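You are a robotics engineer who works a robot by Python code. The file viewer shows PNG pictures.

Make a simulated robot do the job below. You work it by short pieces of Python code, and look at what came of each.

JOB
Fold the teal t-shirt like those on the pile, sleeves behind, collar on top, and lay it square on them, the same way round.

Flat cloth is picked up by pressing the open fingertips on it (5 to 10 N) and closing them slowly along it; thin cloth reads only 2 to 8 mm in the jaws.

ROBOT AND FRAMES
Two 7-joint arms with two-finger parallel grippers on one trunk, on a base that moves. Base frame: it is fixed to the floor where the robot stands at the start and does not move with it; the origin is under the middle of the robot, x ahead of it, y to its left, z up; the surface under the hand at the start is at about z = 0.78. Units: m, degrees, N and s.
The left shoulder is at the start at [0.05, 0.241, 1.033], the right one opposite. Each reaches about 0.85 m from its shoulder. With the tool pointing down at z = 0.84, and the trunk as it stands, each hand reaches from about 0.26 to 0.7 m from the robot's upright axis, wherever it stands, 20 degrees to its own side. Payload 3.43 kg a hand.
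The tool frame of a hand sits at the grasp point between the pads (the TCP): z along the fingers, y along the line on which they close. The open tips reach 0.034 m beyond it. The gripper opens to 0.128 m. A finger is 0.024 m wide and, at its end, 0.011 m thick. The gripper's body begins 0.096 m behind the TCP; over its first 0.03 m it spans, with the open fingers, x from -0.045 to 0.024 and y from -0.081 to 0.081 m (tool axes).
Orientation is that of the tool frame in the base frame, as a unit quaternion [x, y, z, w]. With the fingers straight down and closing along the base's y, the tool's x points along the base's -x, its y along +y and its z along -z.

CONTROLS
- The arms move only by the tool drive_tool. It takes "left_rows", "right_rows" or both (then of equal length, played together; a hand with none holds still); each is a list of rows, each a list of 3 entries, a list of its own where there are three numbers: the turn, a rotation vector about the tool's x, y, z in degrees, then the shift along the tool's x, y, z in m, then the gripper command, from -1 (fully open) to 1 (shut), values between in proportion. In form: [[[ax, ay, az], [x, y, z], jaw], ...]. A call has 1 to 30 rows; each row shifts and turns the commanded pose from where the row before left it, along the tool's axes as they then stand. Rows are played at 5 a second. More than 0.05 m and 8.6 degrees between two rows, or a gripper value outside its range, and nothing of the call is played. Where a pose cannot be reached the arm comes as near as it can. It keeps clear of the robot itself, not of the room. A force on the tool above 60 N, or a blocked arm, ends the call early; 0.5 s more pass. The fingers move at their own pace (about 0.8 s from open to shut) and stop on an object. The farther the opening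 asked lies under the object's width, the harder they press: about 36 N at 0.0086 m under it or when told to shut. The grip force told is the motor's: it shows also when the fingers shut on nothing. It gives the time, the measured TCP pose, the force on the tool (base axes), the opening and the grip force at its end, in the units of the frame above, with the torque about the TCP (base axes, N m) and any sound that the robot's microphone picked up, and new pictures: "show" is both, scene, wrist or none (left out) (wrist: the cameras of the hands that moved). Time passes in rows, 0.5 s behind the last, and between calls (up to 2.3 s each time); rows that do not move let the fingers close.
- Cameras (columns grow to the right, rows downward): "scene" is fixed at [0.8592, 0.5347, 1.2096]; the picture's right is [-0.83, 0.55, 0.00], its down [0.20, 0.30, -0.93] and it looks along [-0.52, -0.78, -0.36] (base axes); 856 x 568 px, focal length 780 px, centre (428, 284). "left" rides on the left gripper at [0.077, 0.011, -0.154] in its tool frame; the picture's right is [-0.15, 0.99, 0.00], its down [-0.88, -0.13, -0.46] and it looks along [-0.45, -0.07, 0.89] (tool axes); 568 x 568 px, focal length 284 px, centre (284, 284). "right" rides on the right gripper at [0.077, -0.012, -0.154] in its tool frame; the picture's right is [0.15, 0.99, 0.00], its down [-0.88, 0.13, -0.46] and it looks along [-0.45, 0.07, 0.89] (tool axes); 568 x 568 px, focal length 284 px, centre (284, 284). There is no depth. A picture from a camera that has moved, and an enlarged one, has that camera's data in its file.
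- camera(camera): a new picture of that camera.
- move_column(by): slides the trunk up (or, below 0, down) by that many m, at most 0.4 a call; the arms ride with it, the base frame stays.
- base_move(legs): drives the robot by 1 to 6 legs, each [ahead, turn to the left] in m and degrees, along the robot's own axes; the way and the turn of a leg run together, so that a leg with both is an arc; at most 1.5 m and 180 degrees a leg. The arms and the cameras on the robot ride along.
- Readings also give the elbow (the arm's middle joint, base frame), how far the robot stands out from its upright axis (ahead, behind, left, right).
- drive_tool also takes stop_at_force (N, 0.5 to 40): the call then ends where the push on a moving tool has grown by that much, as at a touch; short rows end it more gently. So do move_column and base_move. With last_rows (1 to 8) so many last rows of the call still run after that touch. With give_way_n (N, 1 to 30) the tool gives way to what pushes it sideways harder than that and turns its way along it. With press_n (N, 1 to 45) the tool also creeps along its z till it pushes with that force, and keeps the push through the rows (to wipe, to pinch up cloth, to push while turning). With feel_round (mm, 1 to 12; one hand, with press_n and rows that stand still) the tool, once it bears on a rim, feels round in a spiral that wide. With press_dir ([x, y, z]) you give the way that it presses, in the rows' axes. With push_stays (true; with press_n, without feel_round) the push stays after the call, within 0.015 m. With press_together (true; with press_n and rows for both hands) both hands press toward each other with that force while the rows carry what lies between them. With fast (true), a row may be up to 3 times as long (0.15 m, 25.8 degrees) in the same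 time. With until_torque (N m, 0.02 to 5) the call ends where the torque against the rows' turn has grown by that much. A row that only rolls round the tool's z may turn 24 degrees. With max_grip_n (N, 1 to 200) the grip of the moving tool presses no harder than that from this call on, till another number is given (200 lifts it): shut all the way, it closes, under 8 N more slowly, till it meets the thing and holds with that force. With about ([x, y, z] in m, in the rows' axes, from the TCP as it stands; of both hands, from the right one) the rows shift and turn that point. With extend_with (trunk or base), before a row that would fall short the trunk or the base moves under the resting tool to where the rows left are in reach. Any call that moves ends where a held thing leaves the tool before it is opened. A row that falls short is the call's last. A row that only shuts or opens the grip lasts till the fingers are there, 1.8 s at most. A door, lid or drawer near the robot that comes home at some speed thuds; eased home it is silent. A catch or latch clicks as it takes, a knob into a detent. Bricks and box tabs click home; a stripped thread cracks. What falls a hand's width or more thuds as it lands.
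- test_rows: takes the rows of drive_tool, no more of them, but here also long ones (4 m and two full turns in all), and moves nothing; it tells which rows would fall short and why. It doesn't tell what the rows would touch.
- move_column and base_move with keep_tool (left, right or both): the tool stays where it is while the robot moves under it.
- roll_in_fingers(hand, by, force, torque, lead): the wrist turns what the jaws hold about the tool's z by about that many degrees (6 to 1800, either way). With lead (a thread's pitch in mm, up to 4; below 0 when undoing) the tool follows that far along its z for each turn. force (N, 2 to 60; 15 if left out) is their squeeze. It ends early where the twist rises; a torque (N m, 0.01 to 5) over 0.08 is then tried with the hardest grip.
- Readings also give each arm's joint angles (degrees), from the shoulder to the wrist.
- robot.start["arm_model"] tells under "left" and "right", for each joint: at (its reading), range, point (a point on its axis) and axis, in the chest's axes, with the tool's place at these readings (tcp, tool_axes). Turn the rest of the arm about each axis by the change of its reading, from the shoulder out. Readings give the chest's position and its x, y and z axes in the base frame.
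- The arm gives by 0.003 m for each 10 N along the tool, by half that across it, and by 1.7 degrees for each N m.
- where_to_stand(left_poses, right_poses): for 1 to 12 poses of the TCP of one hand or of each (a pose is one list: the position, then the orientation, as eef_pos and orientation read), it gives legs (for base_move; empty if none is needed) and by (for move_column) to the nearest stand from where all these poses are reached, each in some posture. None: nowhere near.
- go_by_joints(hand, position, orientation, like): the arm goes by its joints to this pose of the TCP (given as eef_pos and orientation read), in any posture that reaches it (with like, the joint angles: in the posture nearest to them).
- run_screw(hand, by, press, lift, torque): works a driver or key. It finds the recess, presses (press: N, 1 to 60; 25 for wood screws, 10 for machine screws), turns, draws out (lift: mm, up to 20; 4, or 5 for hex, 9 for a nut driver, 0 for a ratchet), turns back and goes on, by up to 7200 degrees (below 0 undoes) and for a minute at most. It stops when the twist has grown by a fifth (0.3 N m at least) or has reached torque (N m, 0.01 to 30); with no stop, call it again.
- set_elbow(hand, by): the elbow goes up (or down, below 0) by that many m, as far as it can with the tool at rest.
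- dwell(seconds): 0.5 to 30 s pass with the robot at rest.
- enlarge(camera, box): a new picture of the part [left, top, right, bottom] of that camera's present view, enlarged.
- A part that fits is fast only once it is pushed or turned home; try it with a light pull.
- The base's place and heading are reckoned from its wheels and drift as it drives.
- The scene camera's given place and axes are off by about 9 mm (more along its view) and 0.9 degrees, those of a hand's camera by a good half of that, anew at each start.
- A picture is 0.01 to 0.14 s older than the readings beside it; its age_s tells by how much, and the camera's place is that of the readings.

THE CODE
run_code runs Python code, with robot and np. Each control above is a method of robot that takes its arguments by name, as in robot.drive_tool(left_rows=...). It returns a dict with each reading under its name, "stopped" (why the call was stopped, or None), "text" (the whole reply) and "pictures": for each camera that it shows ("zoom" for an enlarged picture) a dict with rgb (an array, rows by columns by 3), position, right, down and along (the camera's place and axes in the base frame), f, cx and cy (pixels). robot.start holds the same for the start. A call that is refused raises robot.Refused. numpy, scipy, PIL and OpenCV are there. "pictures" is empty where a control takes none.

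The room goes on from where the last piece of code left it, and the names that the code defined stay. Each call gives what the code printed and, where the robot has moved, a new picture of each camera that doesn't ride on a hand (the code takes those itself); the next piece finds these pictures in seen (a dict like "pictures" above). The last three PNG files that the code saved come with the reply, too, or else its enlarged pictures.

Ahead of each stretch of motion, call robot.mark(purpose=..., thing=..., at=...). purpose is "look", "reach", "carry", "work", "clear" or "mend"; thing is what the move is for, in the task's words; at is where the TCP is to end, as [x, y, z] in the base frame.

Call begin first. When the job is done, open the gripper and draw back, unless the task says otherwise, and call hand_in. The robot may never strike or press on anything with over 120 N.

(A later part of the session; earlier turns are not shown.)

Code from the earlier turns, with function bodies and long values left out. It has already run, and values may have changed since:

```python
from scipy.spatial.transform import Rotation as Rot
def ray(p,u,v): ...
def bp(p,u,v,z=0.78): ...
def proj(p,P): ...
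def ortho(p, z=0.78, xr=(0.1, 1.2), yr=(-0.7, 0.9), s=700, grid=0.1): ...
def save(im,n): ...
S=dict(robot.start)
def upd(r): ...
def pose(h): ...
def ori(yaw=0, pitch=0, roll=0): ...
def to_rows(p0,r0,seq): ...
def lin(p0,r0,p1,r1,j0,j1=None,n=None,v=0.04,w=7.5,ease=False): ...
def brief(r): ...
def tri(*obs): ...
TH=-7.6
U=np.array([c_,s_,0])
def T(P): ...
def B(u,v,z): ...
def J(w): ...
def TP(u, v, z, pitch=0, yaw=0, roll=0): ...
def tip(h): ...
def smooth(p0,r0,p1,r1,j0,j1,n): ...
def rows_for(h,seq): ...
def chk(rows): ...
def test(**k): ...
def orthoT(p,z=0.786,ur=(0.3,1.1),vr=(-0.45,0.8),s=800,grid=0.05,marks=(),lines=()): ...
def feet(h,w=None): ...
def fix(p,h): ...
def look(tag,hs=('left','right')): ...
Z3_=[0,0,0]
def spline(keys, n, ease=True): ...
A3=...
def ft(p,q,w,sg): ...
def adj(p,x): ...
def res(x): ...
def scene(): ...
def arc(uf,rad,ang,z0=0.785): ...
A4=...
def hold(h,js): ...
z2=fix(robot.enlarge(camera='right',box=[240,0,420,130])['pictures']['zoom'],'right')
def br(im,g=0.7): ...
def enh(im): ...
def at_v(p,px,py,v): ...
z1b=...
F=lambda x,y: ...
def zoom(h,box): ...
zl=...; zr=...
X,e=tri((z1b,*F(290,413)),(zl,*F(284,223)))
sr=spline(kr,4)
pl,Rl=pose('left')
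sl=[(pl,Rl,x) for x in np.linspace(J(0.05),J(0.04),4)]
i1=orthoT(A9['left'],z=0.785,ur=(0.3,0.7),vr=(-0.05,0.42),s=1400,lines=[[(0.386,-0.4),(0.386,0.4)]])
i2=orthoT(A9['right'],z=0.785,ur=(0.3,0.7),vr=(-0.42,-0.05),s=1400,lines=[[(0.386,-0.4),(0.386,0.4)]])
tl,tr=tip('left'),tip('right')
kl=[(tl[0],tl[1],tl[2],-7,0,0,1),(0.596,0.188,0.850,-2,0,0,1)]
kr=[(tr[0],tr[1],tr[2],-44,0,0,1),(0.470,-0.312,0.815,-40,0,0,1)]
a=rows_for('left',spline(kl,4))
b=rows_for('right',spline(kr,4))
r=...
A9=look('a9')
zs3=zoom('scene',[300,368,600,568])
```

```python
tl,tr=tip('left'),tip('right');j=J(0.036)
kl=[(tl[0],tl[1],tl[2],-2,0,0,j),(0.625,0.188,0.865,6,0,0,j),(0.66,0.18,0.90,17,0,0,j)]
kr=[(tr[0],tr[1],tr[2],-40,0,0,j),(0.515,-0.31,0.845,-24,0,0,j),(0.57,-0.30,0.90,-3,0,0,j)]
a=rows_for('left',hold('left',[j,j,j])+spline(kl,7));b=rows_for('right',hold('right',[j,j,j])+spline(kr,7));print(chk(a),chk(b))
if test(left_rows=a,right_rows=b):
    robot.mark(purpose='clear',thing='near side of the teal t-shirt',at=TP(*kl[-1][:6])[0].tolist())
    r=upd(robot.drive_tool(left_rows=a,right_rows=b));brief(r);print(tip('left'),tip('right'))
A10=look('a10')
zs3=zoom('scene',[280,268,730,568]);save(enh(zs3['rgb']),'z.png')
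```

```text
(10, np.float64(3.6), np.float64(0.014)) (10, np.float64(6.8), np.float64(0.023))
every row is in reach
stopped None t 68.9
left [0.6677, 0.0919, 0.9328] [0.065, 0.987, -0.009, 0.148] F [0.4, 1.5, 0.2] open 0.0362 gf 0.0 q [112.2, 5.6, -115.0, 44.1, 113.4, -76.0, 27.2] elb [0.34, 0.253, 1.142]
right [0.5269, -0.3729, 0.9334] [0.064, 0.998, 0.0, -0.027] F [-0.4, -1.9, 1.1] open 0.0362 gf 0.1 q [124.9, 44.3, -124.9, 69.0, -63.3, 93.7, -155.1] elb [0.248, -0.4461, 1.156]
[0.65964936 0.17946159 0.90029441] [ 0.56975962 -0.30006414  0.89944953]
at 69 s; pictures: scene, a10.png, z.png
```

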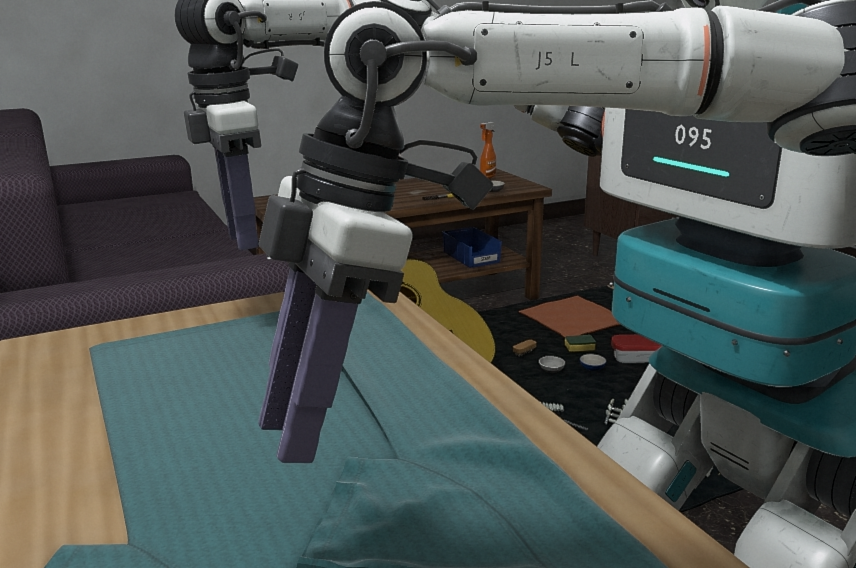

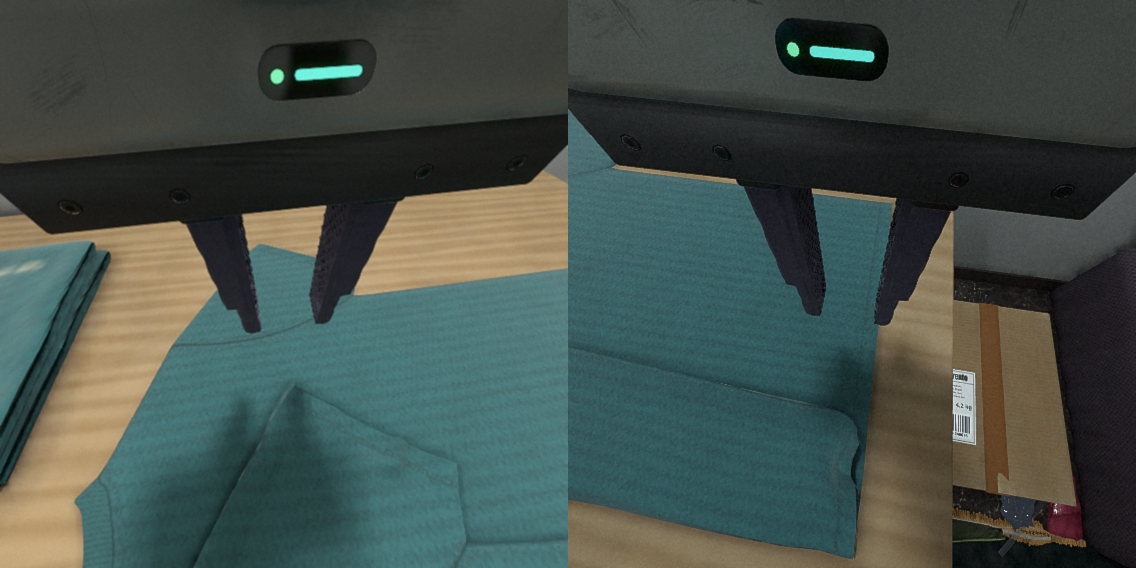

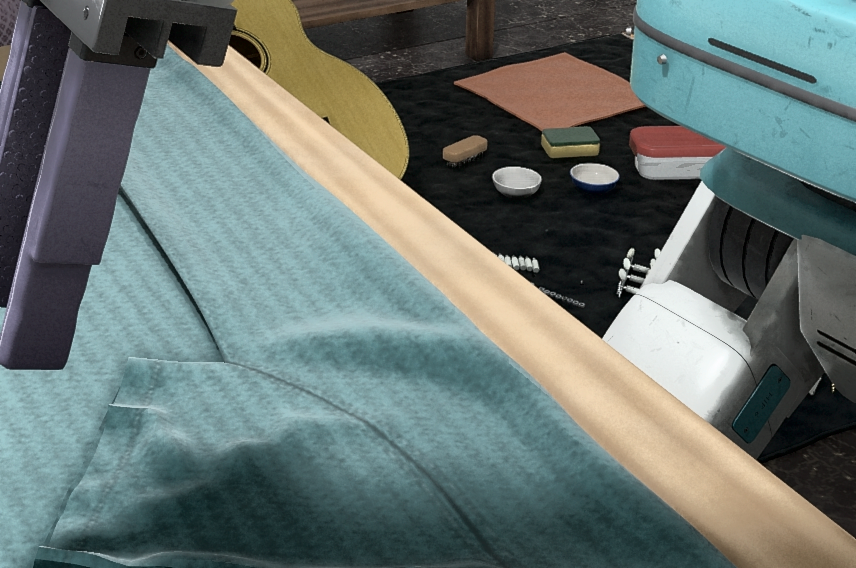

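```python
i1=orthoT(A10['left'],z=0.783,ur=(0.35,0.95),vr=(-0.05,0.45),s=1200)
i2=orthoT(A10['right'],z=0.783,ur=(0.35,0.95),vr=(-0.42,0.05),s=1200)
save(enh(np.hstack([i1,i2])),'o1.png')
AM=robot.start['arm_model']
def fk(h,q):
    m=AM[h];R=np.eye(3);t=np.zeros(3);pts=[];axs=[]
    for i in range(7):
        a=np.array(m['axis'][i]);a=a/np.linalg.norm(a);p=np.array(m['point'][i])
        pts.append(R@p+t);axs.append(R@a)
        Ri=Rot.from_rotvec(a*np.radians(q[i]-m['at'][i])).as_matrix()
        t=t+R@(p-Ri@p);R=R@Ri
    return R@np.array(m['tcp'])+t,R@np.array(m['tool_axes']).T,np.array(pts),np.array(axs)
for h in('left','right'):
    p,R,pts,_=fk(h,S[h+'_joint angles']);print(p+[0,0,1.033],S[h+'_eef_pos'],Rot.from_matrix(R).as_quat().round(3),pts[3]+[0,0,1.033])
print(S['chest position'],S['robot x, y, heading'])
def ik(h,p,R,q0,it=60):
    rg=np.array(AM[h]['range']);q=np.array(q0,float)
    for _ in range(it):
        pp,RR,pts,axs=fk(h,q)
        e=np.concatenate([p-pp,0.25*Rot.from_matrix(R@RR.T).as_rotvec()])
        if np.linalg.norm(e)<2e-4:break
        Jm=np.vstack([np.cross(axs,pp-pts).T,0.25*axs.T])
        free=np.ones(7,bool)
        for k in range(3):
            Jf=Jm*free;dq=np.degrees(Jf.T@np.linalg.solve(Jf@Jf.T+1e-4*np.eye(6),e))
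            bad=((q<=rg[:,0])&(dq<0))|((q>=rg[:,1])&(dq>0))
            if not bad.any():break
            free&=~bad
        q=np.clip(q+dq*min(1,10/max(1e-9,np.abs(dq).max())),rg[:,0],rg[:,1])
    return q,np.linalg.norm(e)
def to_chest(stand,p,R):
    # stand=(u,v,heading rel. to the table, chest z)
    Rb=Rot.from_euler('z',TH+stand[2],degrees=True);o=B(stand[0],stand[1],stand[3])
    return Rb.inv().apply(p-o),(Rb.inv()*R).as_matrix()
def sim(h,stand,keys,q0,show=True):
    q=q0;out=[]
    for k in keys:
        p,R=to_chest(stand,*TP(*k[:6]));q,e=ik(h,p,R,q);out.append(q)
        if show:
            pts=fk(h,q)[2];print(h[0],np.round(k[:6],3).tolist(),'err %.3f'%e,q.round(0),'elb',pts[3].round(2),'wr',pts[5].round(2))
    return out
```

```text
[0.66759046 0.09182396 0.93356654] [0.6677, 0.0919, 0.9328] [ 0.065  0.987 -0.008  0.148] [0.3404739  0.25332962 1.14243404]
[ 0.52696369 -0.37326344  0.93457243] [0.5269, -0.3729, 0.9334] [ 0.066  0.997 -0.    -0.027] [ 0.24787076 -0.44594412  1.15711792]
[0.0, -0.0001, 1.0321] [0.0013, -0.0023, -0.1]
at 69 s; pictures: o1.png
```

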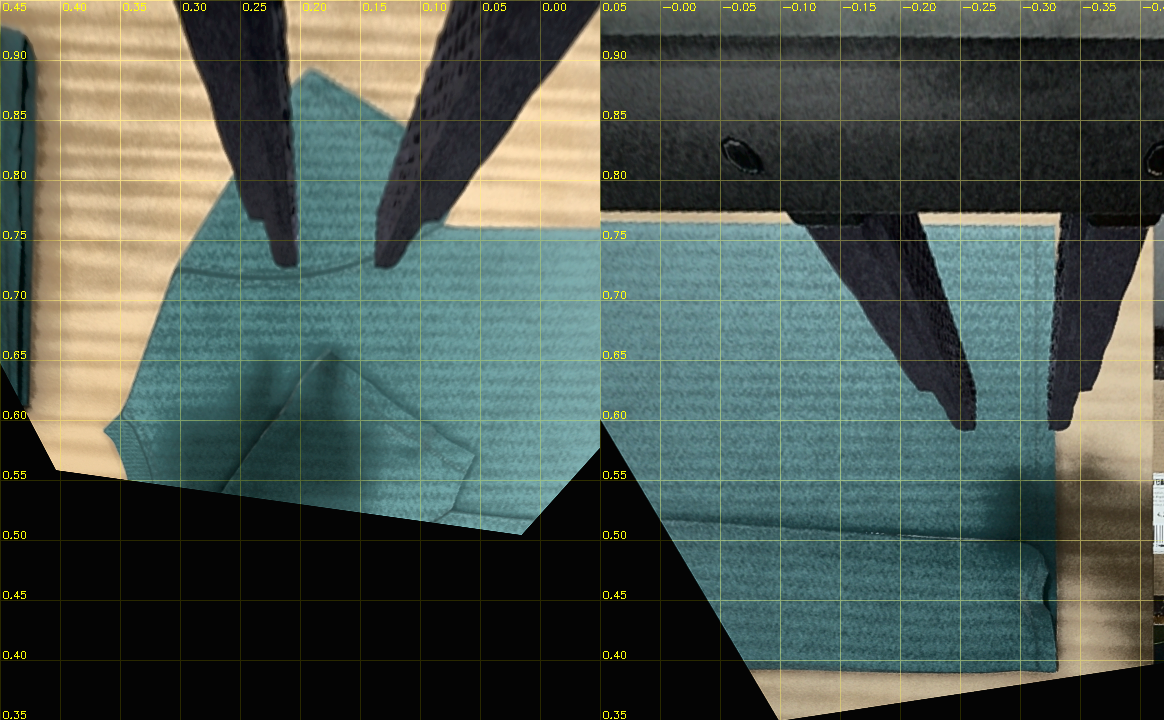

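```python
s=scene()
save(enh(orthoT(s,z=0.786,ur=(0.3,0.85),vr=(-0.42,0.35),s=1200)),'o.png')
fl=orthoT(A3['left'],z=0.0,ur=(-0.6,0.8),vr=(-0.9,1.5),s=450,grid=0.1)
save(br(fl,0.6),'fl.png')
zz=zoom('scene',[556,200,856,568]);
save(br(np.hstack([A3['left']['rgb'],A4['right']['rgb']]),0.7),'b.png')
ql,qr=S['left_joint angles'],S['right_joint angles']
for stand in[(0.13,-0.02,-8,1.033),(0.15,-0.03,-10,1.033)]:
    print(stand)
    for pp in(15,20,25,30): sim('left',stand,[(0.876,0.18,0.787,pp,0,0)],ql)
    for pp in(0,10,20,30,40): sim('left',stand,[(0.66,0.18,0.99,20,0,0),(0.47,0.18,0.86,pp,0,0)],ql)
    for pp in(0,5,10): sim('right',stand,[(0.75,-0.30,0.784,pp,0,0)],qr)
    for pp in(30,40,50): sim('right',stand,[(0.58,-0.31,0.81,pp,0,0)],qr)
```

```text
(0.13, -0.02, -8, 1.033)
l [0.876, 0.18, 0.787, 15.0, 0.0, 0.0] err 0.000 [ 100.   20. -120.   35.  112.  -69.   20.] elb [0.34 0.33 0.04] wr [0.64 0.29 0.01]
l [0.876, 0.18, 0.787, 20.0, 0.0, 0.0] err 0.000 [ 104.   26. -122.   49.  107.  -61.   29.] elb [0.33 0.36 0.06] wr [0.62 0.29 0.01]
l [0.876, 0.18, 0.787, 25.0, 0.0, 0.0] err 0.000 [ 106.   29. -125.   59.  102.  -54.   37.] elb [0.32 0.38 0.07] wr [ 0.6   0.29 -0.  ]
l [0.876, 0.18, 0.787, 30.0, 0.0, 0.0] err 0.000 [ 109.   32. -129.   68.   95.  -48.   45.] elb [0.31 0.39 0.08] wr [ 0.58  0.28 -0.01]
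l [0.66, 0.18, 0.99, 20.0, 0.0, 0.0] err 0.000 [ 144.   48. -122.  102.  109.  -83.   54.] elb [0.19 0.46 0.17] wr [0.41 0.26 0.21]
l [0.47, 0.18, 0.86, 0.0, 0.0, 0.0] err 0.000 [ 144.   61. -127.  134.  115.  -83.   71.] elb [0.16 0.5  0.13] wr [0.31 0.25 0.1 ]
l [0.66, 0.18, 0.99, 20.0, 0.0, 0.0] err 0.000 [ 144.   48. -122.  102.  109.  -83.   54.] elb [0.19 0.46 0.17] wr [0.41 0.26 0.21]
l [0.47, 0.18, 0.86, 10.0, 0.0, 0.0] err 0.000 [ 148.   64. -127.  143.  107.  -81.   79.] elb [0.14 0.51 0.12] wr [0.26 0.24 0.09]
l [0.66, 0.18, 0.99, 20.0, 0.0, 0.0] err 0.000 [ 144.   48. -122.  102.  109.  -83.   54.] elb [0.19 0.46 0.17] wr [0.41 0.26 0.21]
l [0.47, 0.18, 0.86, 20.0, 0.0, 0.0] err 0.030 [ 153.   61. -131.  144.  104.  -77.   81.] elb [0.14 0.5  0.14] wr [0.26 0.23 0.1 ]
l [0.66, 0.18, 0.99, 20.0, 0.0, 0.0] err 0.000 [ 144.   48. -122.  102.  109.  -83.   54.] elb [0.19 0.46 0.17] wr [0.41 0.26 0.21]
l [0.47, 0.18, 0.86, 30.0, 0.0, 0.0] err 0.063 [ 156.   55. -134.  144.  102.  -73.   85.] elb [0.14 0.49 0.17] wr [0.25 0.22 0.1 ]
l [0.66, 0.18, 0.99, 20.0, 0.0, 0.0] err 0.000 [ 144.   48. -122.  102.  109.  -83.   54.] elb [0.19 0.46 0.17] wr [0.41 0.26 0.21]
l [0.47, 0.18, 0.86, 40.0, 0.0, 0.0] err 0.096 [ 157.   46. -134.  144.   98.  -70.   93.] elb [0.15 0.45 0.2 ] wr [0.25 0.19 0.09]
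r [0.75, -0.3, 0.784, 0.0, 0.0, 0.0] err 0.000 [  96.    6. -112.   24.  -68.   87. -172.] elb [ 0.36 -0.26  0.03] wr [ 0.65 -0.19  0.02]
r [0.75, -0.3, 0.784, 5.0, 0.0, 0.0] err 0.000 [ 102.   14. -120.   43.  -64.   77. -164.] elb [ 0.35 -0.3   0.06] wr [ 0.63 -0.19  0.02]
r [0.75, -0.3, 0.784, 10.0, 0.0, 0.0] err 0.000 [ 105.   19. -120.   56.  -67.   69. -157.] elb [ 0.34 -0.33  0.07] wr [ 0.61 -0.2   0.02]
r [0.58, -0.31, 0.81, 30.0, 0.0, 0.0] err 0.000 [ 127.   56. -131.  128. -108.   57. -112.] elb [ 0.21 -0.49  0.1 ] wr [ 0.35 -0.24  0.01]
r [0.58, -0.31, 0.81, 40.0, 0.0, 0.0] err 0.000 [ 124.   61. -132.  136. -129.   57. -100.] elb [ 0.19 -0.51  0.08] wr [ 0.31 -0.25 -0.02]
r [0.58, -0.31, 0.81, 50.0, 0.0, 0.0] err 0.000 [ 118.   66. -133.  142. -152.   59.  -90.] elb [ 0.18 -0.52  0.05] wr [ 0.28 -0.25 -0.05]
(0.15, -0.03, -10, 1.033)
l [0.876, 0.18, 0.787, 15.0, 0.0, 0.0] err 0.000 [ 105.   30. -123.   52.  109.  -66.   28.] elb [0.32 0.38 0.06] wr [0.61 0.32 0.01]
l [0.876, 0.18, 0.787, 20.0, 0.0, 0.0] err 0.000 [ 108.   34. -126.   62.  104.  -59.   35.] elb [0.31 0.4  0.07] wr [0.59 0.32 0.01]
l [0.876, 0.18, 0.787, 25.0, 0.0, 0.0] err 0.000 [ 111.   37. -129.   71.   98.  -53.   42.] elb [0.29 0.41 0.08] wr [ 0.57  0.31 -0.  ]
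l [0.876, 0.18, 0.787, 30.0, 0.0, 0.0] err 0.000 [ 113.   39. -132.   78.   90.  -47.   51.] elb [0.29 0.42 0.09] wr [ 0.55  0.31 -0.01]
l [0.66, 0.18, 0.99, 20.0, 0.0, 0.0] err 0.000 [ 149.   54. -123.  108.  108.  -86.   56.] elb [0.16 0.48 0.16] wr [0.37 0.28 0.21]
l [0.47, 0.18, 0.86, 0.0, 0.0, 0.0] err 0.000 [ 148.   68. -129.  139.  115.  -87.   74.] elb [0.13 0.52 0.1 ] wr [0.28 0.26 0.1 ]
l [0.66, 0.18, 0.99, 20.0, 0.0, 0.0] err 0.000 [ 149.   54. -123.  108.  108.  -86.   56.] elb [0.16 0.48 0.16] wr [0.37 0.28 0.21]
l [0.47, 0.18, 0.86, 10.0, 0.0, 0.0] err 0.016 [ 154.   68. -131.  144.  111.  -85.   77.] elb [0.12 0.52 0.11] wr [0.25 0.26 0.1 ]
l [0.66, 0.18, 0.99, 20.0, 0.0, 0.0] err 0.000 [ 149.   54. -123.  108.  108.  -86.   56.] elb [0.16 0.48 0.16] wr [0.37 0.28 0.21]
l [0.47, 0.18, 0.86, 20.0, 0.0, 0.0] err 0.049 [ 161.   65. -136.  144.  109.  -81.   78.] elb [0.11 0.51 0.13] wr [0.25 0.25 0.11]
l [0.66, 0.18, 0.99, 20.0, 0.0, 0.0] err 0.000 [ 149.   54. -123.  108.  108.  -86.   56.] elb [0.16 0.48 0.16] wr [0.37 0.28 0.21]
l [0.47, 0.18, 0.86, 30.0, 0.0, 0.0] err 0.083 [ 165.   59. -139.  144.  108.  -77.   80.] elb [0.11 0.5  0.16] wr [0.25 0.24 0.11]
l [0.66, 0.18, 0.99, 20.0, 0.0, 0.0] err 0.000 [ 149.   54. -123.  108.  108.  -86.   56.] elb [0.16 0.48 0.16] wr [0.37 0.28 0.21]
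l [0.47, 0.18, 0.86, 40.0, 0.0, 0.0] err 0.116 [ 163.   51. -137.  144.  105.  -74.   87.] elb [0.12 0.47 0.19] wr [0.24 0.21 0.11]
r [0.75, -0.3, 0.784, 0.0, 0.0, 0.0] err 0.000 [ 100.    7. -119.   35.  -61.   83. -167.] elb [ 0.36 -0.26  0.05] wr [ 0.64 -0.16  0.02]
r [0.75, -0.3, 0.784, 5.0, 0.0, 0.0] err 0.000 [ 104.   14. -119.   50.  -64.   75. -160.] elb [ 0.35 -0.3   0.06] wr [ 0.61 -0.17  0.02]
r [0.75, -0.3, 0.784, 10.0, 0.0, 0.0] err 0.000 [ 106.   19. -120.   61.  -68.   68. -154.] elb [ 0.34 -0.32  0.08] wr [ 0.59 -0.17  0.02]
r [0.58, -0.31, 0.81, 30.0, 0.0, 0.0] err 0.000 [ 127.   53. -130.  131. -109.   57. -108.] elb [ 0.22 -0.48  0.11] wr [ 0.34 -0.22  0.01]
r [0.58, -0.31, 0.81, 40.0, 0.0, 0.0] err 0.000 [ 124.   58. -131.  139. -130.   58.  -96.] elb [ 0.2  -0.5   0.09] wr [ 0.3  -0.23 -0.02]
r [0.58, -0.31, 0.81, 50.0, 0.0, 0.0] err 0.003 [ 117.   62. -133.  144. -152.   61.  -86.] elb [ 0.2  -0.51  0.06] wr [ 0.27 -0.24 -0.05]
at 69 s; pictures: o.png, fl.png, b.png
```

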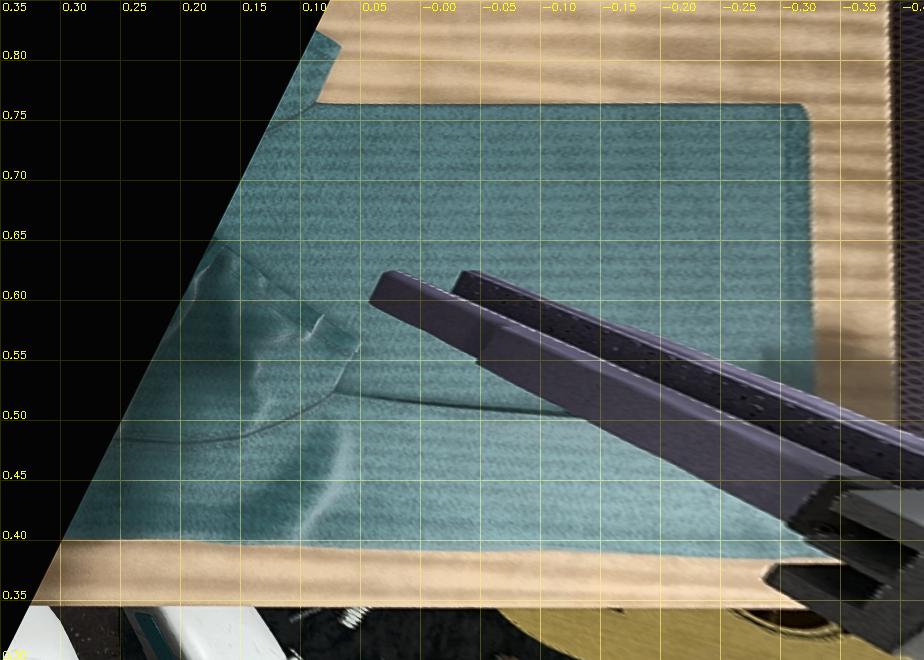

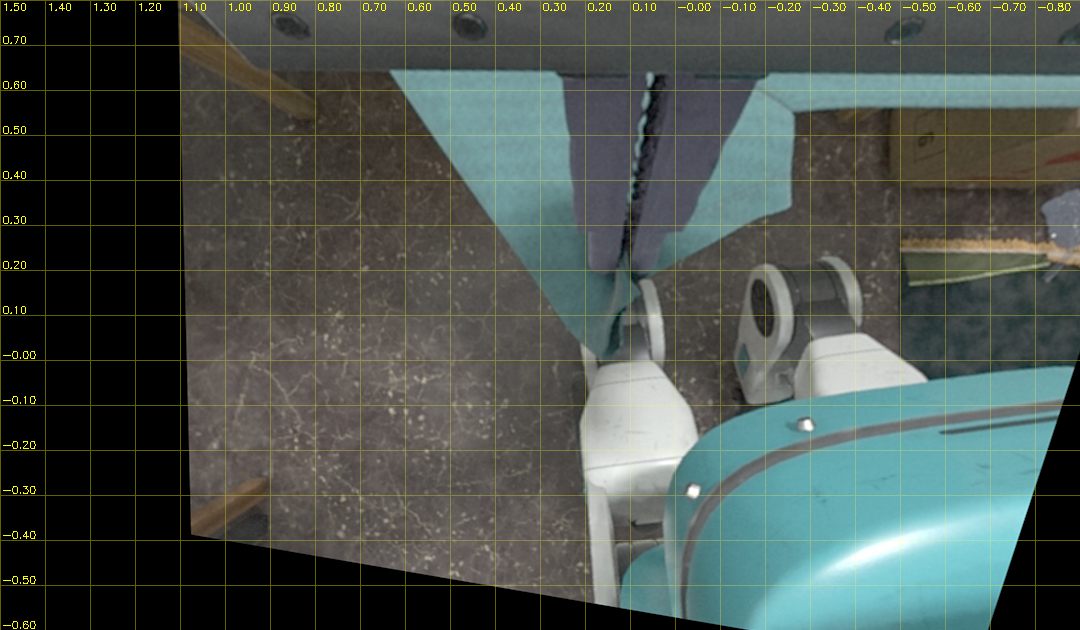

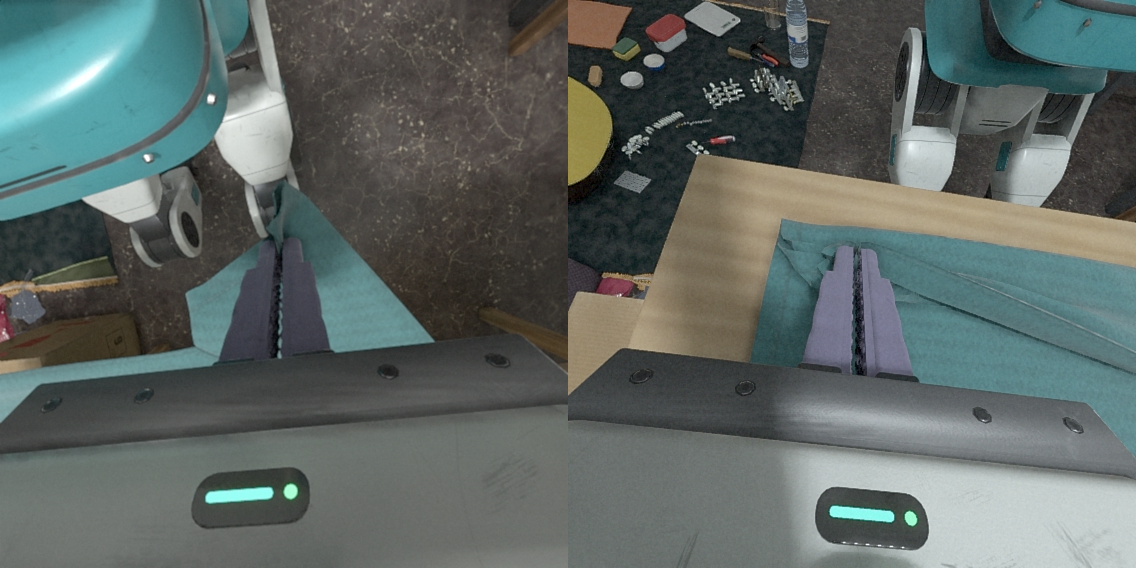

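```python
robot.mark(purpose='reach',thing='far sleeve and far hem corner of the teal t-shirt',at=TP(0.874,0.18,0.82,23)[0].tolist())
r=upd(robot.base_move(legs=[[0.135,-10.5]]));brief(r);print(r['text'][-500:])
def stand():
    x,y,h=S['robot x, y, heading'];t=T(np.array(S['chest position']));return (round(t[0],4),round(t[1],4),round(h-TH,2),t[2])
print(stand(),tip('left'),tip('right'))
```

```text
stopped None t 70.5
left [0.8072, -0.0449, 0.9324] [0.156, 0.977, -0.023, 0.146] F [0.7, 0.3, 0.9] open 0.0362 gf 0.0 q [112.1, 5.6, -115.0, 43.9, 113.4, -76.1, 27.1] elb [0.515, 0.174, 1.141]
right [0.5829, -0.4754, 0.9333] [0.157, 0.987, 0.003, -0.028] F [-0.8, -0.5, 1.3] open 0.0362 gf 0.0 q [124.8, 44.2, -124.8, 69.1, -63.3, 93.8, -155.0] elb [0.296, -0.496, 1.156]
, 0.003, -0.028]
right_ft_force: [-0.8, -0.5, 1.3]
right_ft_torque: [0.04, 0.0, -0.09]
right_opening: 0.0362
right_gripper_force: 0.0
right_joint angles: [124.8, 44.2, -124.8, 69.1, -63.3, 93.8, -155.0]
right_elbow: [0.296, -0.496, 1.156]
trunk travel left (down, up): [-0.203, 0.198]
robot x, y, heading: [0.1356, -0.0126, -10.4]
stands out: [0.69, 0.28, 0.33, 0.52]
chest position: [0.1337, -0.0128, 1.0321]
chest axes: [[0.9829, -0.1842, -0.0002], [0.1842, 0.9829, 0.0003], [0.0001, -0.0003, 1.0]]
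(np.float64(0.1342), np.float64(0.005), -2.8, np.float64(1.0321)) [0.81582009 0.06045386 0.89988441] [ 0.63875633 -0.39387995  0.89935394]
at 70 s; pictures: scene
```

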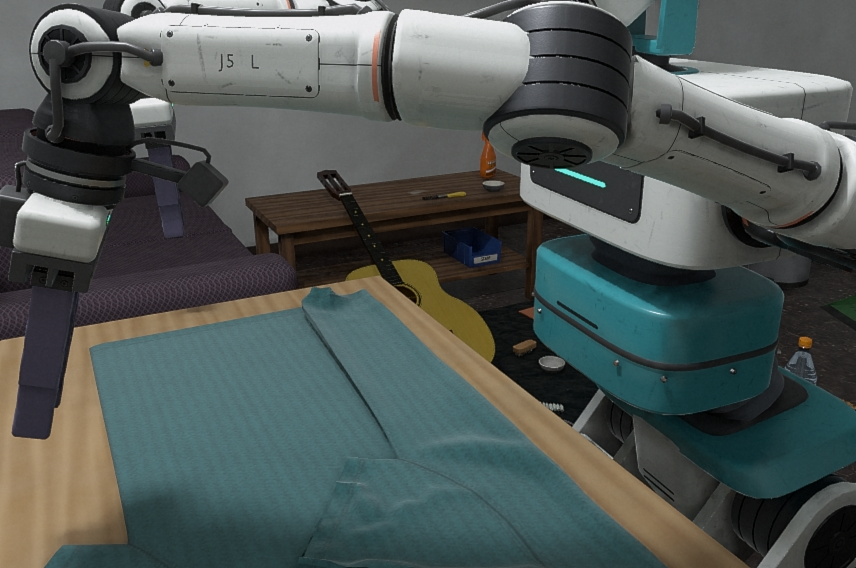

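```python
j=J(0.036)
pl,rl=TP(0.870,0.180,0.815,24);pr,rr_=TP(0.730,-0.312,0.815,0,-90)
n=13
a=rows_for('left',smooth(*pose('left'),pl,rl,j,j,n));b=rows_for('right',smooth(*pose('right'),pr,rr_,j,j,n));print(chk(a),chk(b))
if test(left_rows=a,right_rows=b):
    r=upd(robot.drive_tool(left_rows=a,right_rows=b));brief(r);print(tip('left'),tip('right'))
    B1=look('b1')
    i1=orthoT(B1['left'],z=0.783,ur=(0.68,0.95),vr=(0.04,0.34),s=1800,lines=feet('left'))
    i2=orthoT(B1['right'],z=0.783,ur=(0.58,0.85),vr=(-0.43,-0.13),s=1800,lines=feet('right'))
    save(np.hstack([i1,i2]),'o.png')
```

```text
(13, np.float64(1.2), np.float64(0.015)) (13, np.float64(7.6), np.float64(0.014))
every row is in reach
stopped None t 73.6
left [0.8732, 0.0652, 0.8466] [0.066, 0.976, -0.013, 0.207] F [0.0, 1.3, 0.2] open 0.0362 gf 0.0 q [105.5, 18.3, -121.0, 50.9, 104.9, -59.8, 33.5] elb [0.529, 0.241, 1.103]
right [0.6831, -0.4059, 0.8495] [0.754, 0.657, 0.0, 0.002] F [-2.8, -3.2, 2.1] open 0.0362 gf 0.1 q [108.9, 26.5, -122.6, 52.2, -62.2, 82.4, -73.9] elb [0.384, -0.431, 1.115]
[0.87070362 0.18014672 0.81552537] [ 0.73088432 -0.31207986  0.81550027]
Traceback (most recent call last):
  File "code32", line 10, in <module>
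    save(np.hstack([i1,i2]),'o.png')
         ~~~~~~~~~^^^^^^^^^
ValueError: all the input array dimensions except for the concatenation axis must match exactly, but along dimension 0, the array at index 0 has size 485 and the array at index 1 has size 486
at 74 s; pictures: scene, b1.png
```

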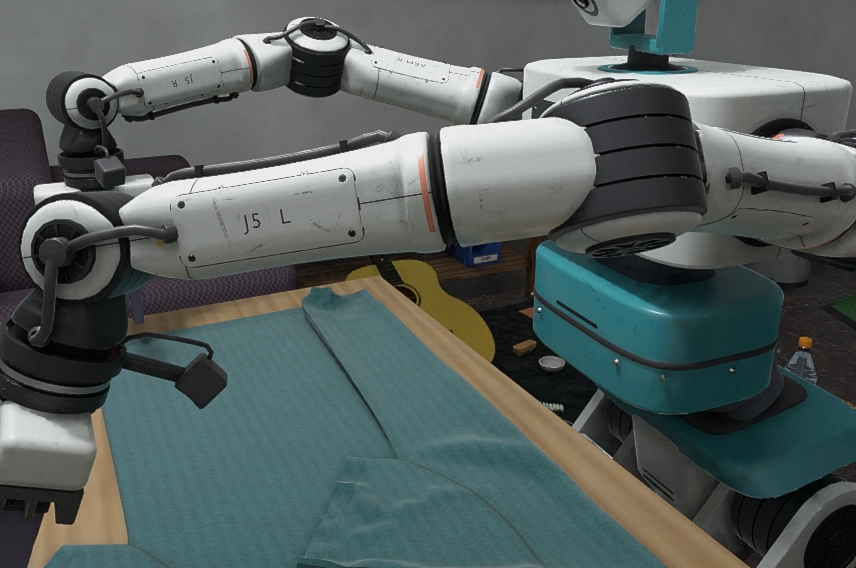

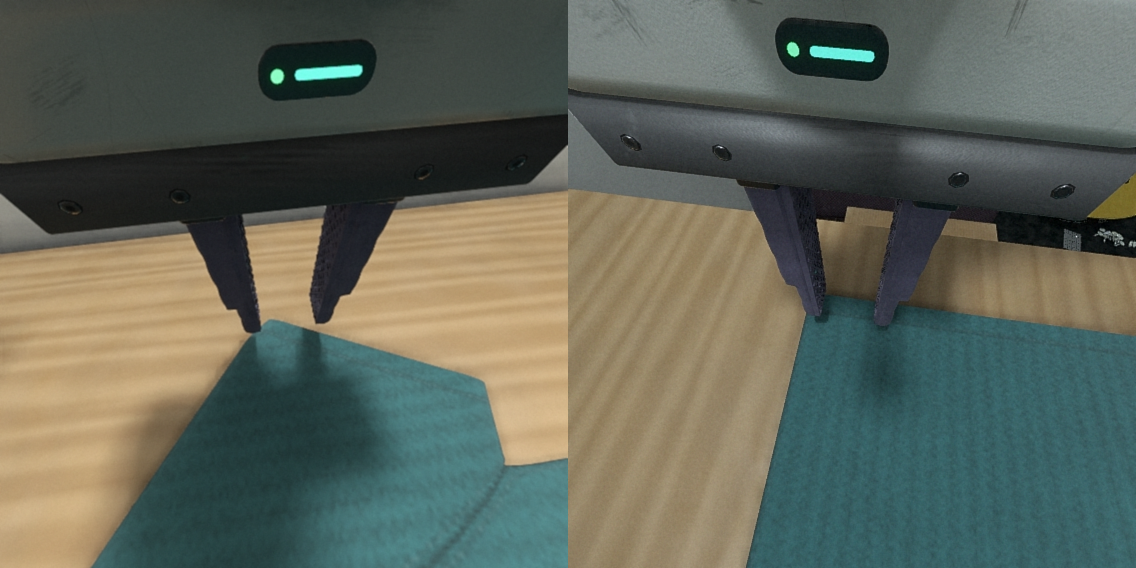

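```python
def hs(*ims):
    H=min(i.shape[0] for i in ims);return np.hstack([i[:H] for i in ims])
i1=orthoT(B1['left'],z=0.783,ur=(0.68,0.95),vr=(0.04,0.34),s=1800,lines=feet('left'))
i2=orthoT(B1['right'],z=0.783,ur=(0.58,0.85),vr=(-0.43,-0.13),s=1800,lines=feet('right'))
save(hs(i1,i2),'o.png')
```

```text
at 74 s; pictures: o.png
```

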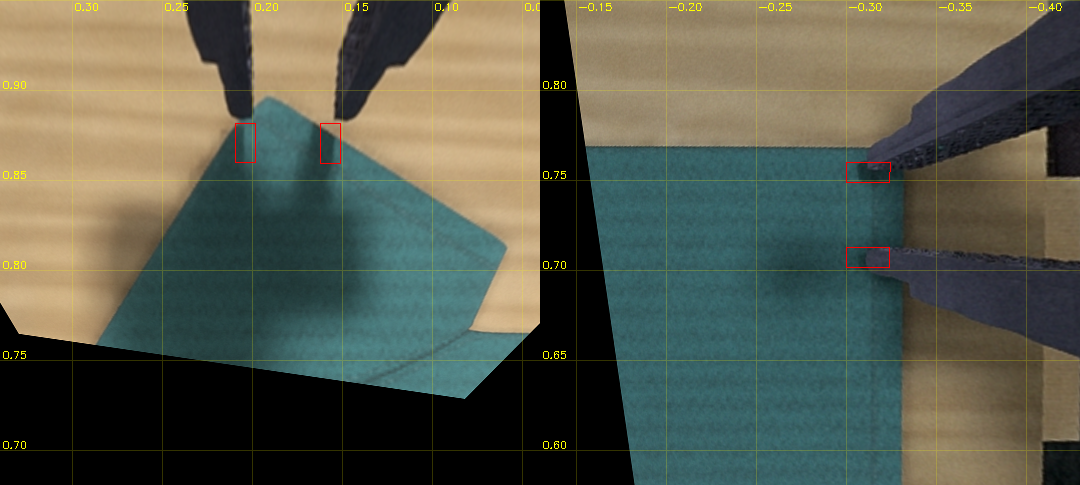

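```python
pl,rl=TP(0.875,0.182,0.794,24);pr,rr_=TP(0.738,-0.315,0.790,0,-90)
a=rows_for('left',smooth(*pose('left'),pl,rl,j,j,3));b=rows_for('right',smooth(*pose('right'),pr,rr_,j,j,3))
robot.mark(purpose='reach',thing='far sleeve and far hem corner of the teal t-shirt',at=TP(0.878,0.182,0.787,24)[0].tolist())
r=upd(robot.drive_tool(left_rows=a,right_rows=b));brief(r)
nc=8
js=[j]*5+list(np.linspace(j,1,nc+1)[1:])+[1,1,1]
dv=pose('right')[1].inv().apply(-U*0.0018)
a=[[Z3_,Z3_,float(x)] for x in js]
b=[[Z3_,[float(c) for c in dv] if 6<=i<14 else Z3_,float(x)] for i,x in enumerate(js)]
r=upd(robot.drive_tool(left_rows=a,right_rows=b,press_n=7));brief(r);print(tip('left'),tip('right'))
zl=zoom('left',[184,150,384,350]);zr=zoom('right',[184,150,384,350])
save(enh(np.hstack([zl['rgb'][::-1,::-1],zr['rgb'][::-1,::-1]])),'b2.png')
```

```text
stopped None t 75.3
left [0.8768, 0.0664, 0.8252] [0.063, 0.976, -0.013, 0.207] F [0.6, 1.4, 0.6] open 0.0362 gf 0.0 q [103.0, 17.9, -120.8, 49.5, 103.8, -58.2, 33.8] elb [0.532, 0.238, 1.091]
right [0.689, -0.4097, 0.8237] [0.751, 0.661, -0.002, -0.001] F [0.5, -3.3, 1.7] open 0.0362 gf 0.1 q [105.3, 25.4, -122.3, 48.9, -62.5, 81.0, -76.1] elb [0.392, -0.426, 1.099]
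stopped None t 79.2
left [0.8823, 0.0656, 0.8167] [0.063, 0.975, -0.015, 0.211] F [-1.5, 2.6, 5.4] open 0.0035 gf 10.5 q [101.2, 17.1, -120.2, 47.2, 103.5, -57.3, 32.7] elb [0.534, 0.234, 1.082]
right [0.6759, -0.4072, 0.8165] [0.751, 0.661, 0.002, 0.002] F [2.0, -1.2, 7.4] open 0.0053 gf 7.9 q [106.5, 28.7, -122.8, 56.2, -63.9, 78.4, -72.7] elb [0.381, -0.441, 1.102]
[0.87993653 0.18167345 0.78574474] [ 0.72400917 -0.31421762  0.78250054]
at 79 s; pictures: scene, b2.png
```

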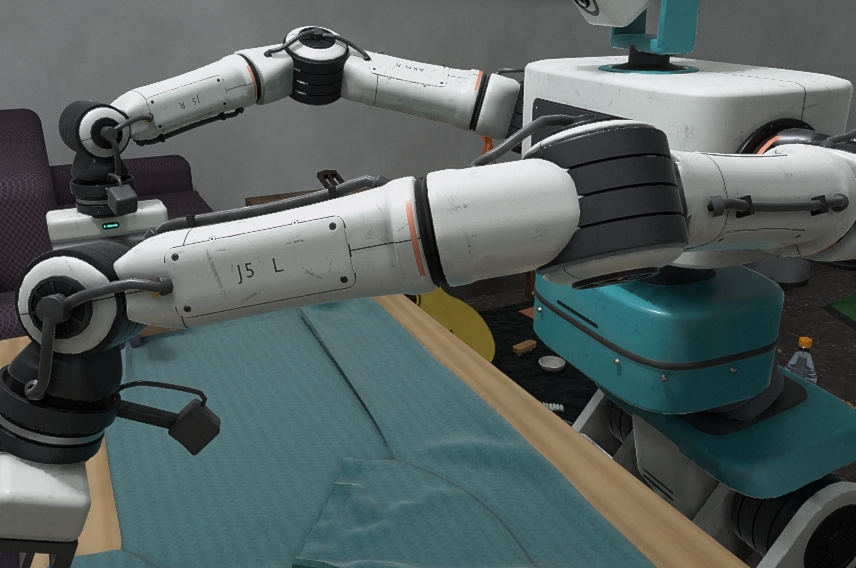

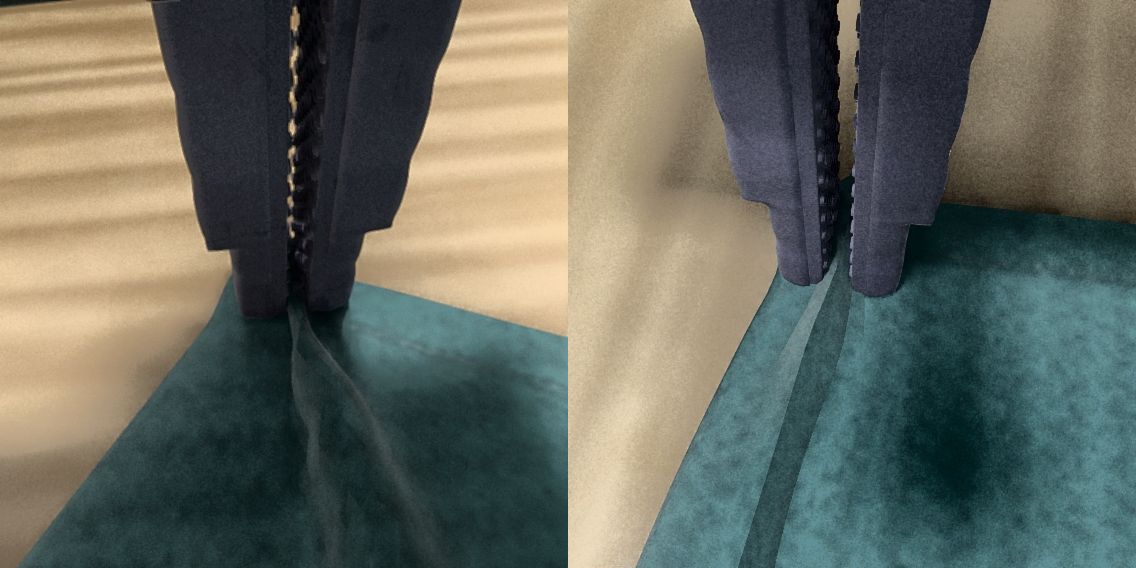

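```python
tl,tr=tip('left'),tip('right');uf=0.666
def arcf(rad,ang,z0=0.784): return uf+rad*np.cos(np.radians(ang)),z0+rad*np.sin(np.radians(ang))
kl=[(tl[0],0.182,tl[2],24,0,0,1)];kr=[(tr[0],-0.314,tr[2],0,-90,0,1)]
for ang,rl_,rr2,pl_,ro in[(28,0.207,0.055,23,6),(58,0.198,0.053,24,16),(90,0.186,0.051,26,28),(120,0.177,0.05,28,38),(147,0.172,0.05,28,46)]:
    u,z=arcf(rl_,ang);kl.append((u,0.182,z,pl_,0,0,1))
    u,z=arcf(rr2,ang);kr.append((u,-0.314,z+0.003,0,-90,ro,1))
a=rows_for('left',spline(kl,22));b=rows_for('right',spline(kr,22));print(chk(a),chk(b),kl[-1],kr[-1])
if test(left_rows=a,right_rows=b):
    robot.mark(purpose='work',thing='teal t-shirt: fold the far side and sleeve over the back',at=TP(*kl[-1][:6])[0].tolist())
    r=upd(robot.drive_tool(left_rows=a,right_rows=b));brief(r);print(tip('left'),tip('right'))
    B3=look('b3');s=scene()
    save(enh(orthoT(s,z=0.786,ur=(0.3,0.85),vr=(-0.42,0.35),s=1200,lines=[[(0.66,-0.4),(0.66,0.4)]])),'o.png')
```

```text
(22, np.float64(0.7), np.float64(0.032)) (22, np.float64(3.5), np.float64(0.01)) (np.float64(0.5217486623133871), 0.182, np.float64(0.8776779140225848), 28, 0, 0, 1) (np.float64(0.6240664716027289), -0.314, np.float64(0.8142319517507514), 0, -90, 46, 1)
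every row is in reach
stopped None t 84.2
left [0.5282, 0.113, 0.9061] [0.063, 0.97, -0.014, 0.234] F [0.4, 1.7, 1.0] open 0.0035 gf 10.2 q [143.2, 51.0, -122.5, 143.5, 90.6, -71.7, 90.5] elb [0.401, 0.417, 1.192]
right [0.5521, -0.3911, 0.8354] [0.694, 0.607, 0.255, 0.291] F [1.2, -2.2, 2.3] open 0.005 gf 6.7 q [114.2, 76.7, -123.3, 134.8, -136.2, 57.0, -19.3] elb [0.167, -0.567, 1.058]
[0.52411217 0.18198962 0.8758374 ] [ 0.62323891 -0.31464482  0.81158214]
at 85 s; pictures: scene, b3.png, o.png
```

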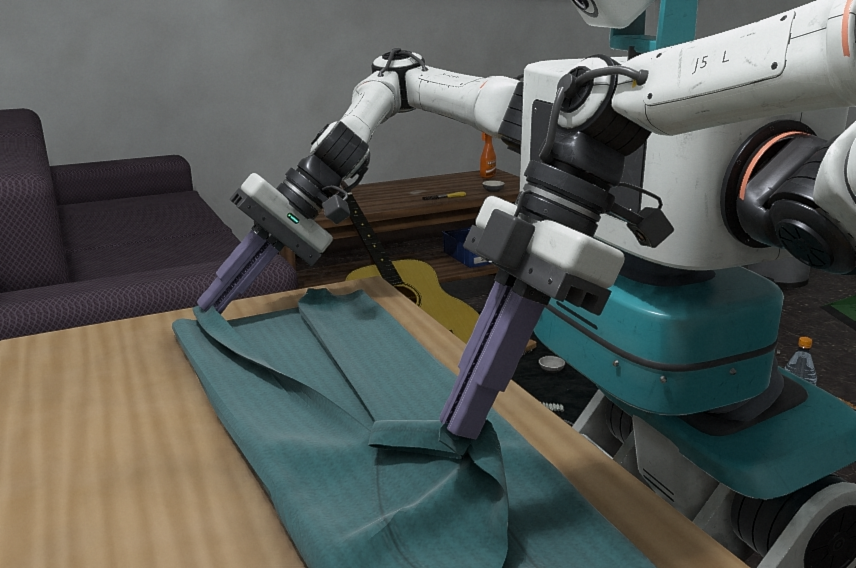

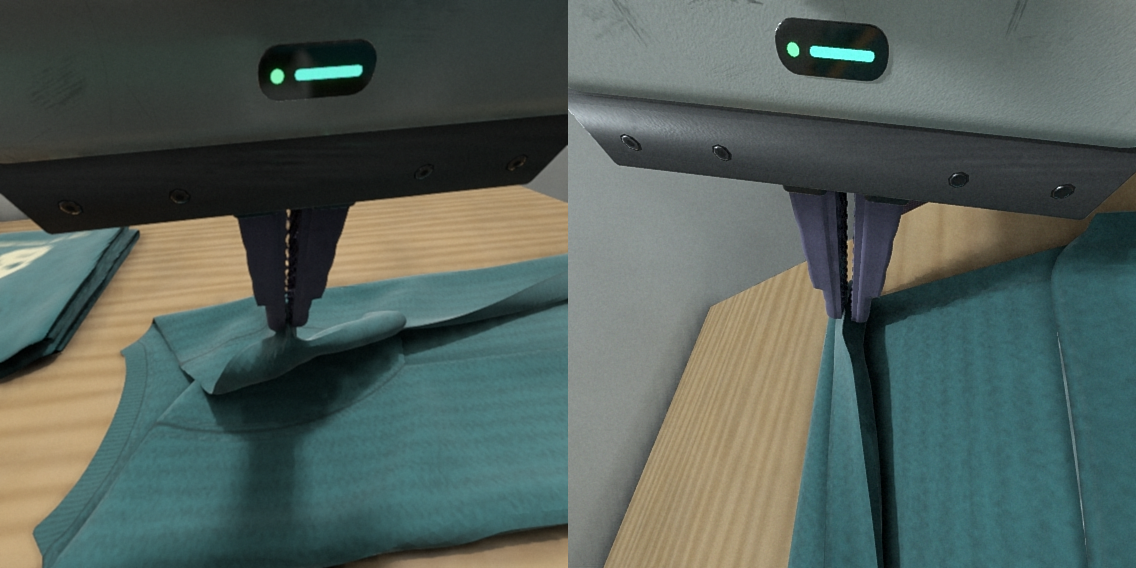

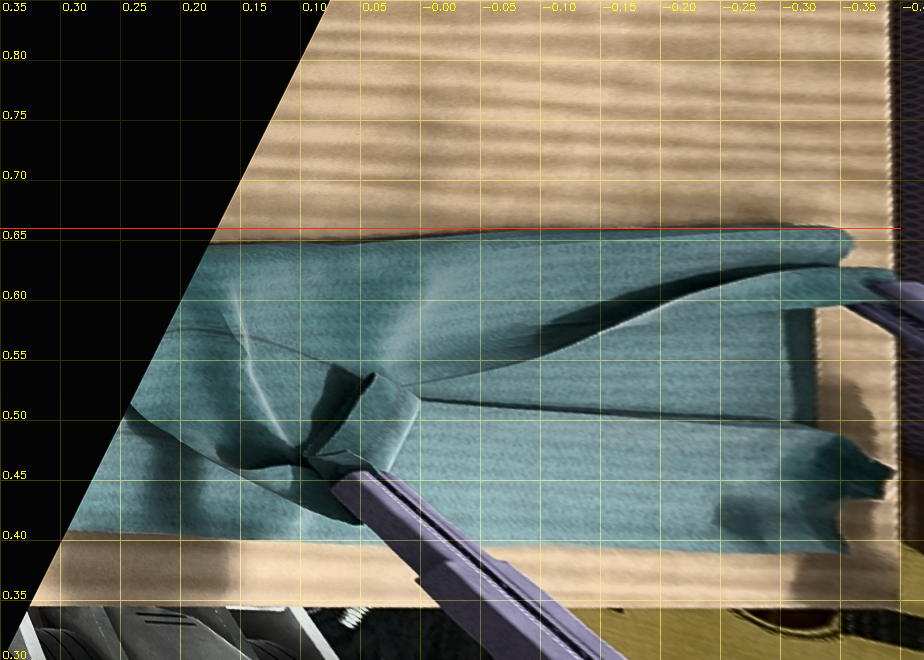

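```python
i1=orthoT(B3['left'],z=0.785,ur=(0.35,0.75),vr=(-0.1,0.45),s=1800,lines=[[(0.664,-0.4),(0.664,0.4)]])
save(enh(i1),'o.png')
zs3=zoom('scene',[250,368,550,568]);save(enh(zs3['rgb']),'z.png')
zl=zoom('left',[150,130,460,330]);save(enh(zl['rgb'][::-1,::-1]),'zl.png')
```

```text
at 85 s; pictures: o.png, z.png, zl.png
```

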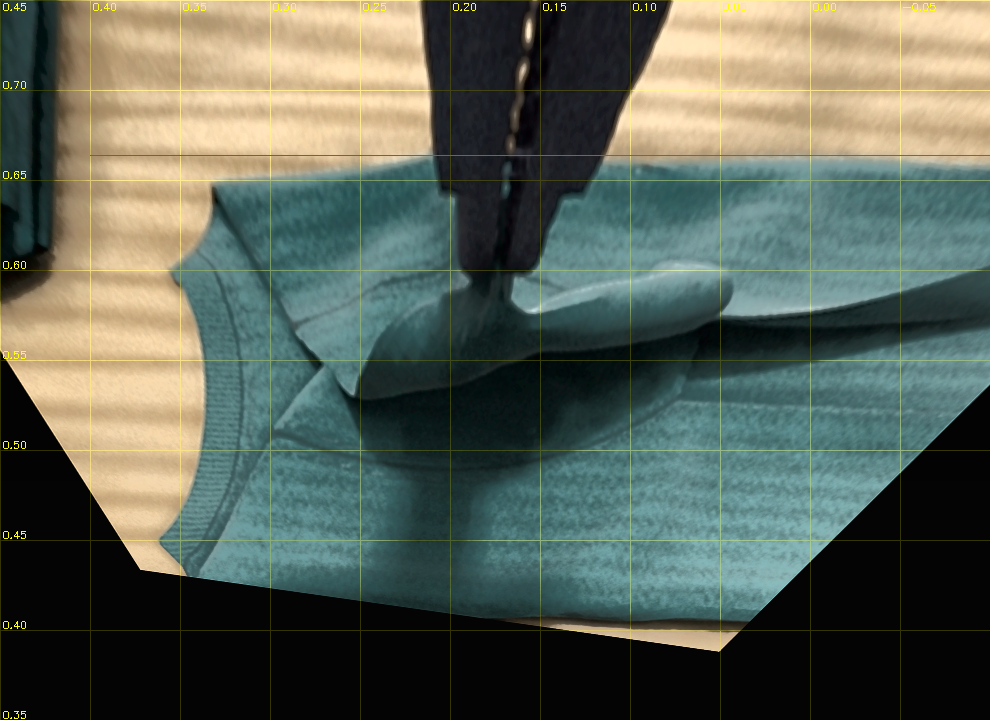

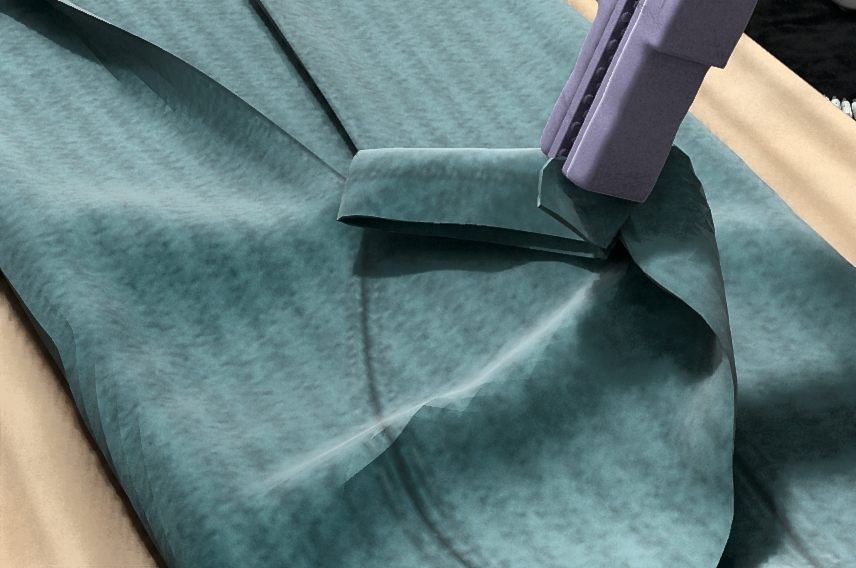

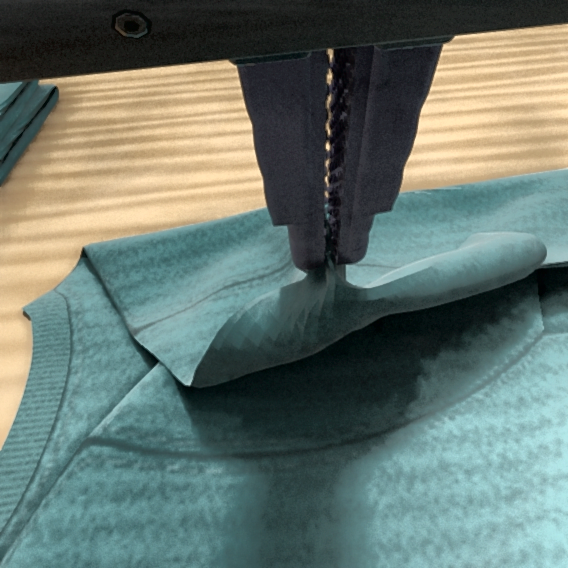

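```python
tl,tr=tip('left'),tip('right');j=J(0.04)
s1=spline([(tl[0],0.182,tl[2],27.5,0,0,1),(0.541,0.182,0.887,31,0,0,1)],3)
s2=spline([(tr[0],-0.314,tr[2],0,-90,46,1),(0.620,-0.314,0.813,0,-90,48,1)],3)
s1+=[(s1[-1][0],s1[-1][1],j)]*3;s2+=[(s2[-1][0],s2[-1][1],j)]*3
s1+=spline([(0.541,0.182,0.887,31,0,0,j),(0.505,0.18,0.905,17,0,0,j),(0.48,0.16,0.92,4,0,0,j)],6)
s2+=spline([(0.620,-0.314,0.813,0,-90,48,j),(0.59,-0.314,0.845,0,-90,38,j),(0.59,-0.314,0.885,0,-90,18,j)],6)
a=rows_for('left',s1);b=rows_for('right',s2);print(chk(a),chk(b))
if test(left_rows=a,right_rows=b):
    robot.mark(purpose='clear',thing='far side of the teal t-shirt',at=s1[-1][0].tolist())
    r=upd(robot.drive_tool(left_rows=a,right_rows=b));brief(r);print(tip('left'),tip('right'))
    B4=look('b4');s=scene()
    save(enh(orthoT(s,z=0.786,ur=(0.3,0.85),vr=(-0.42,0.35),s=1200,lines=[[(0.66,-0.4),(0.66,0.4)]])),'o.png')
    i1=orthoT(B4['left'],z=0.785,ur=(0.3,0.75),vr=(-0.1,0.45),s=1200);i2=orthoT(B4['right'],z=0.785,ur=(0.3,0.75),vr=(-0.42,-0.05),s=1200)
    save(enh(hs(i1,i2)),'o1.png')
```

```text
(12, np.float64(5.6), np.float64(0.013)) (12, np.float64(7.5), np.float64(0.018))
left hand would fall short: row 1 (row 1: joint 4 at its end (1 is at the shoulder); short by 0.003 m and 2.0 degrees; another posture of the arm reaches the last pose; with extend_with the robot looks for a place from which the rows are in reach)
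at 85 s; pictures: scene
```

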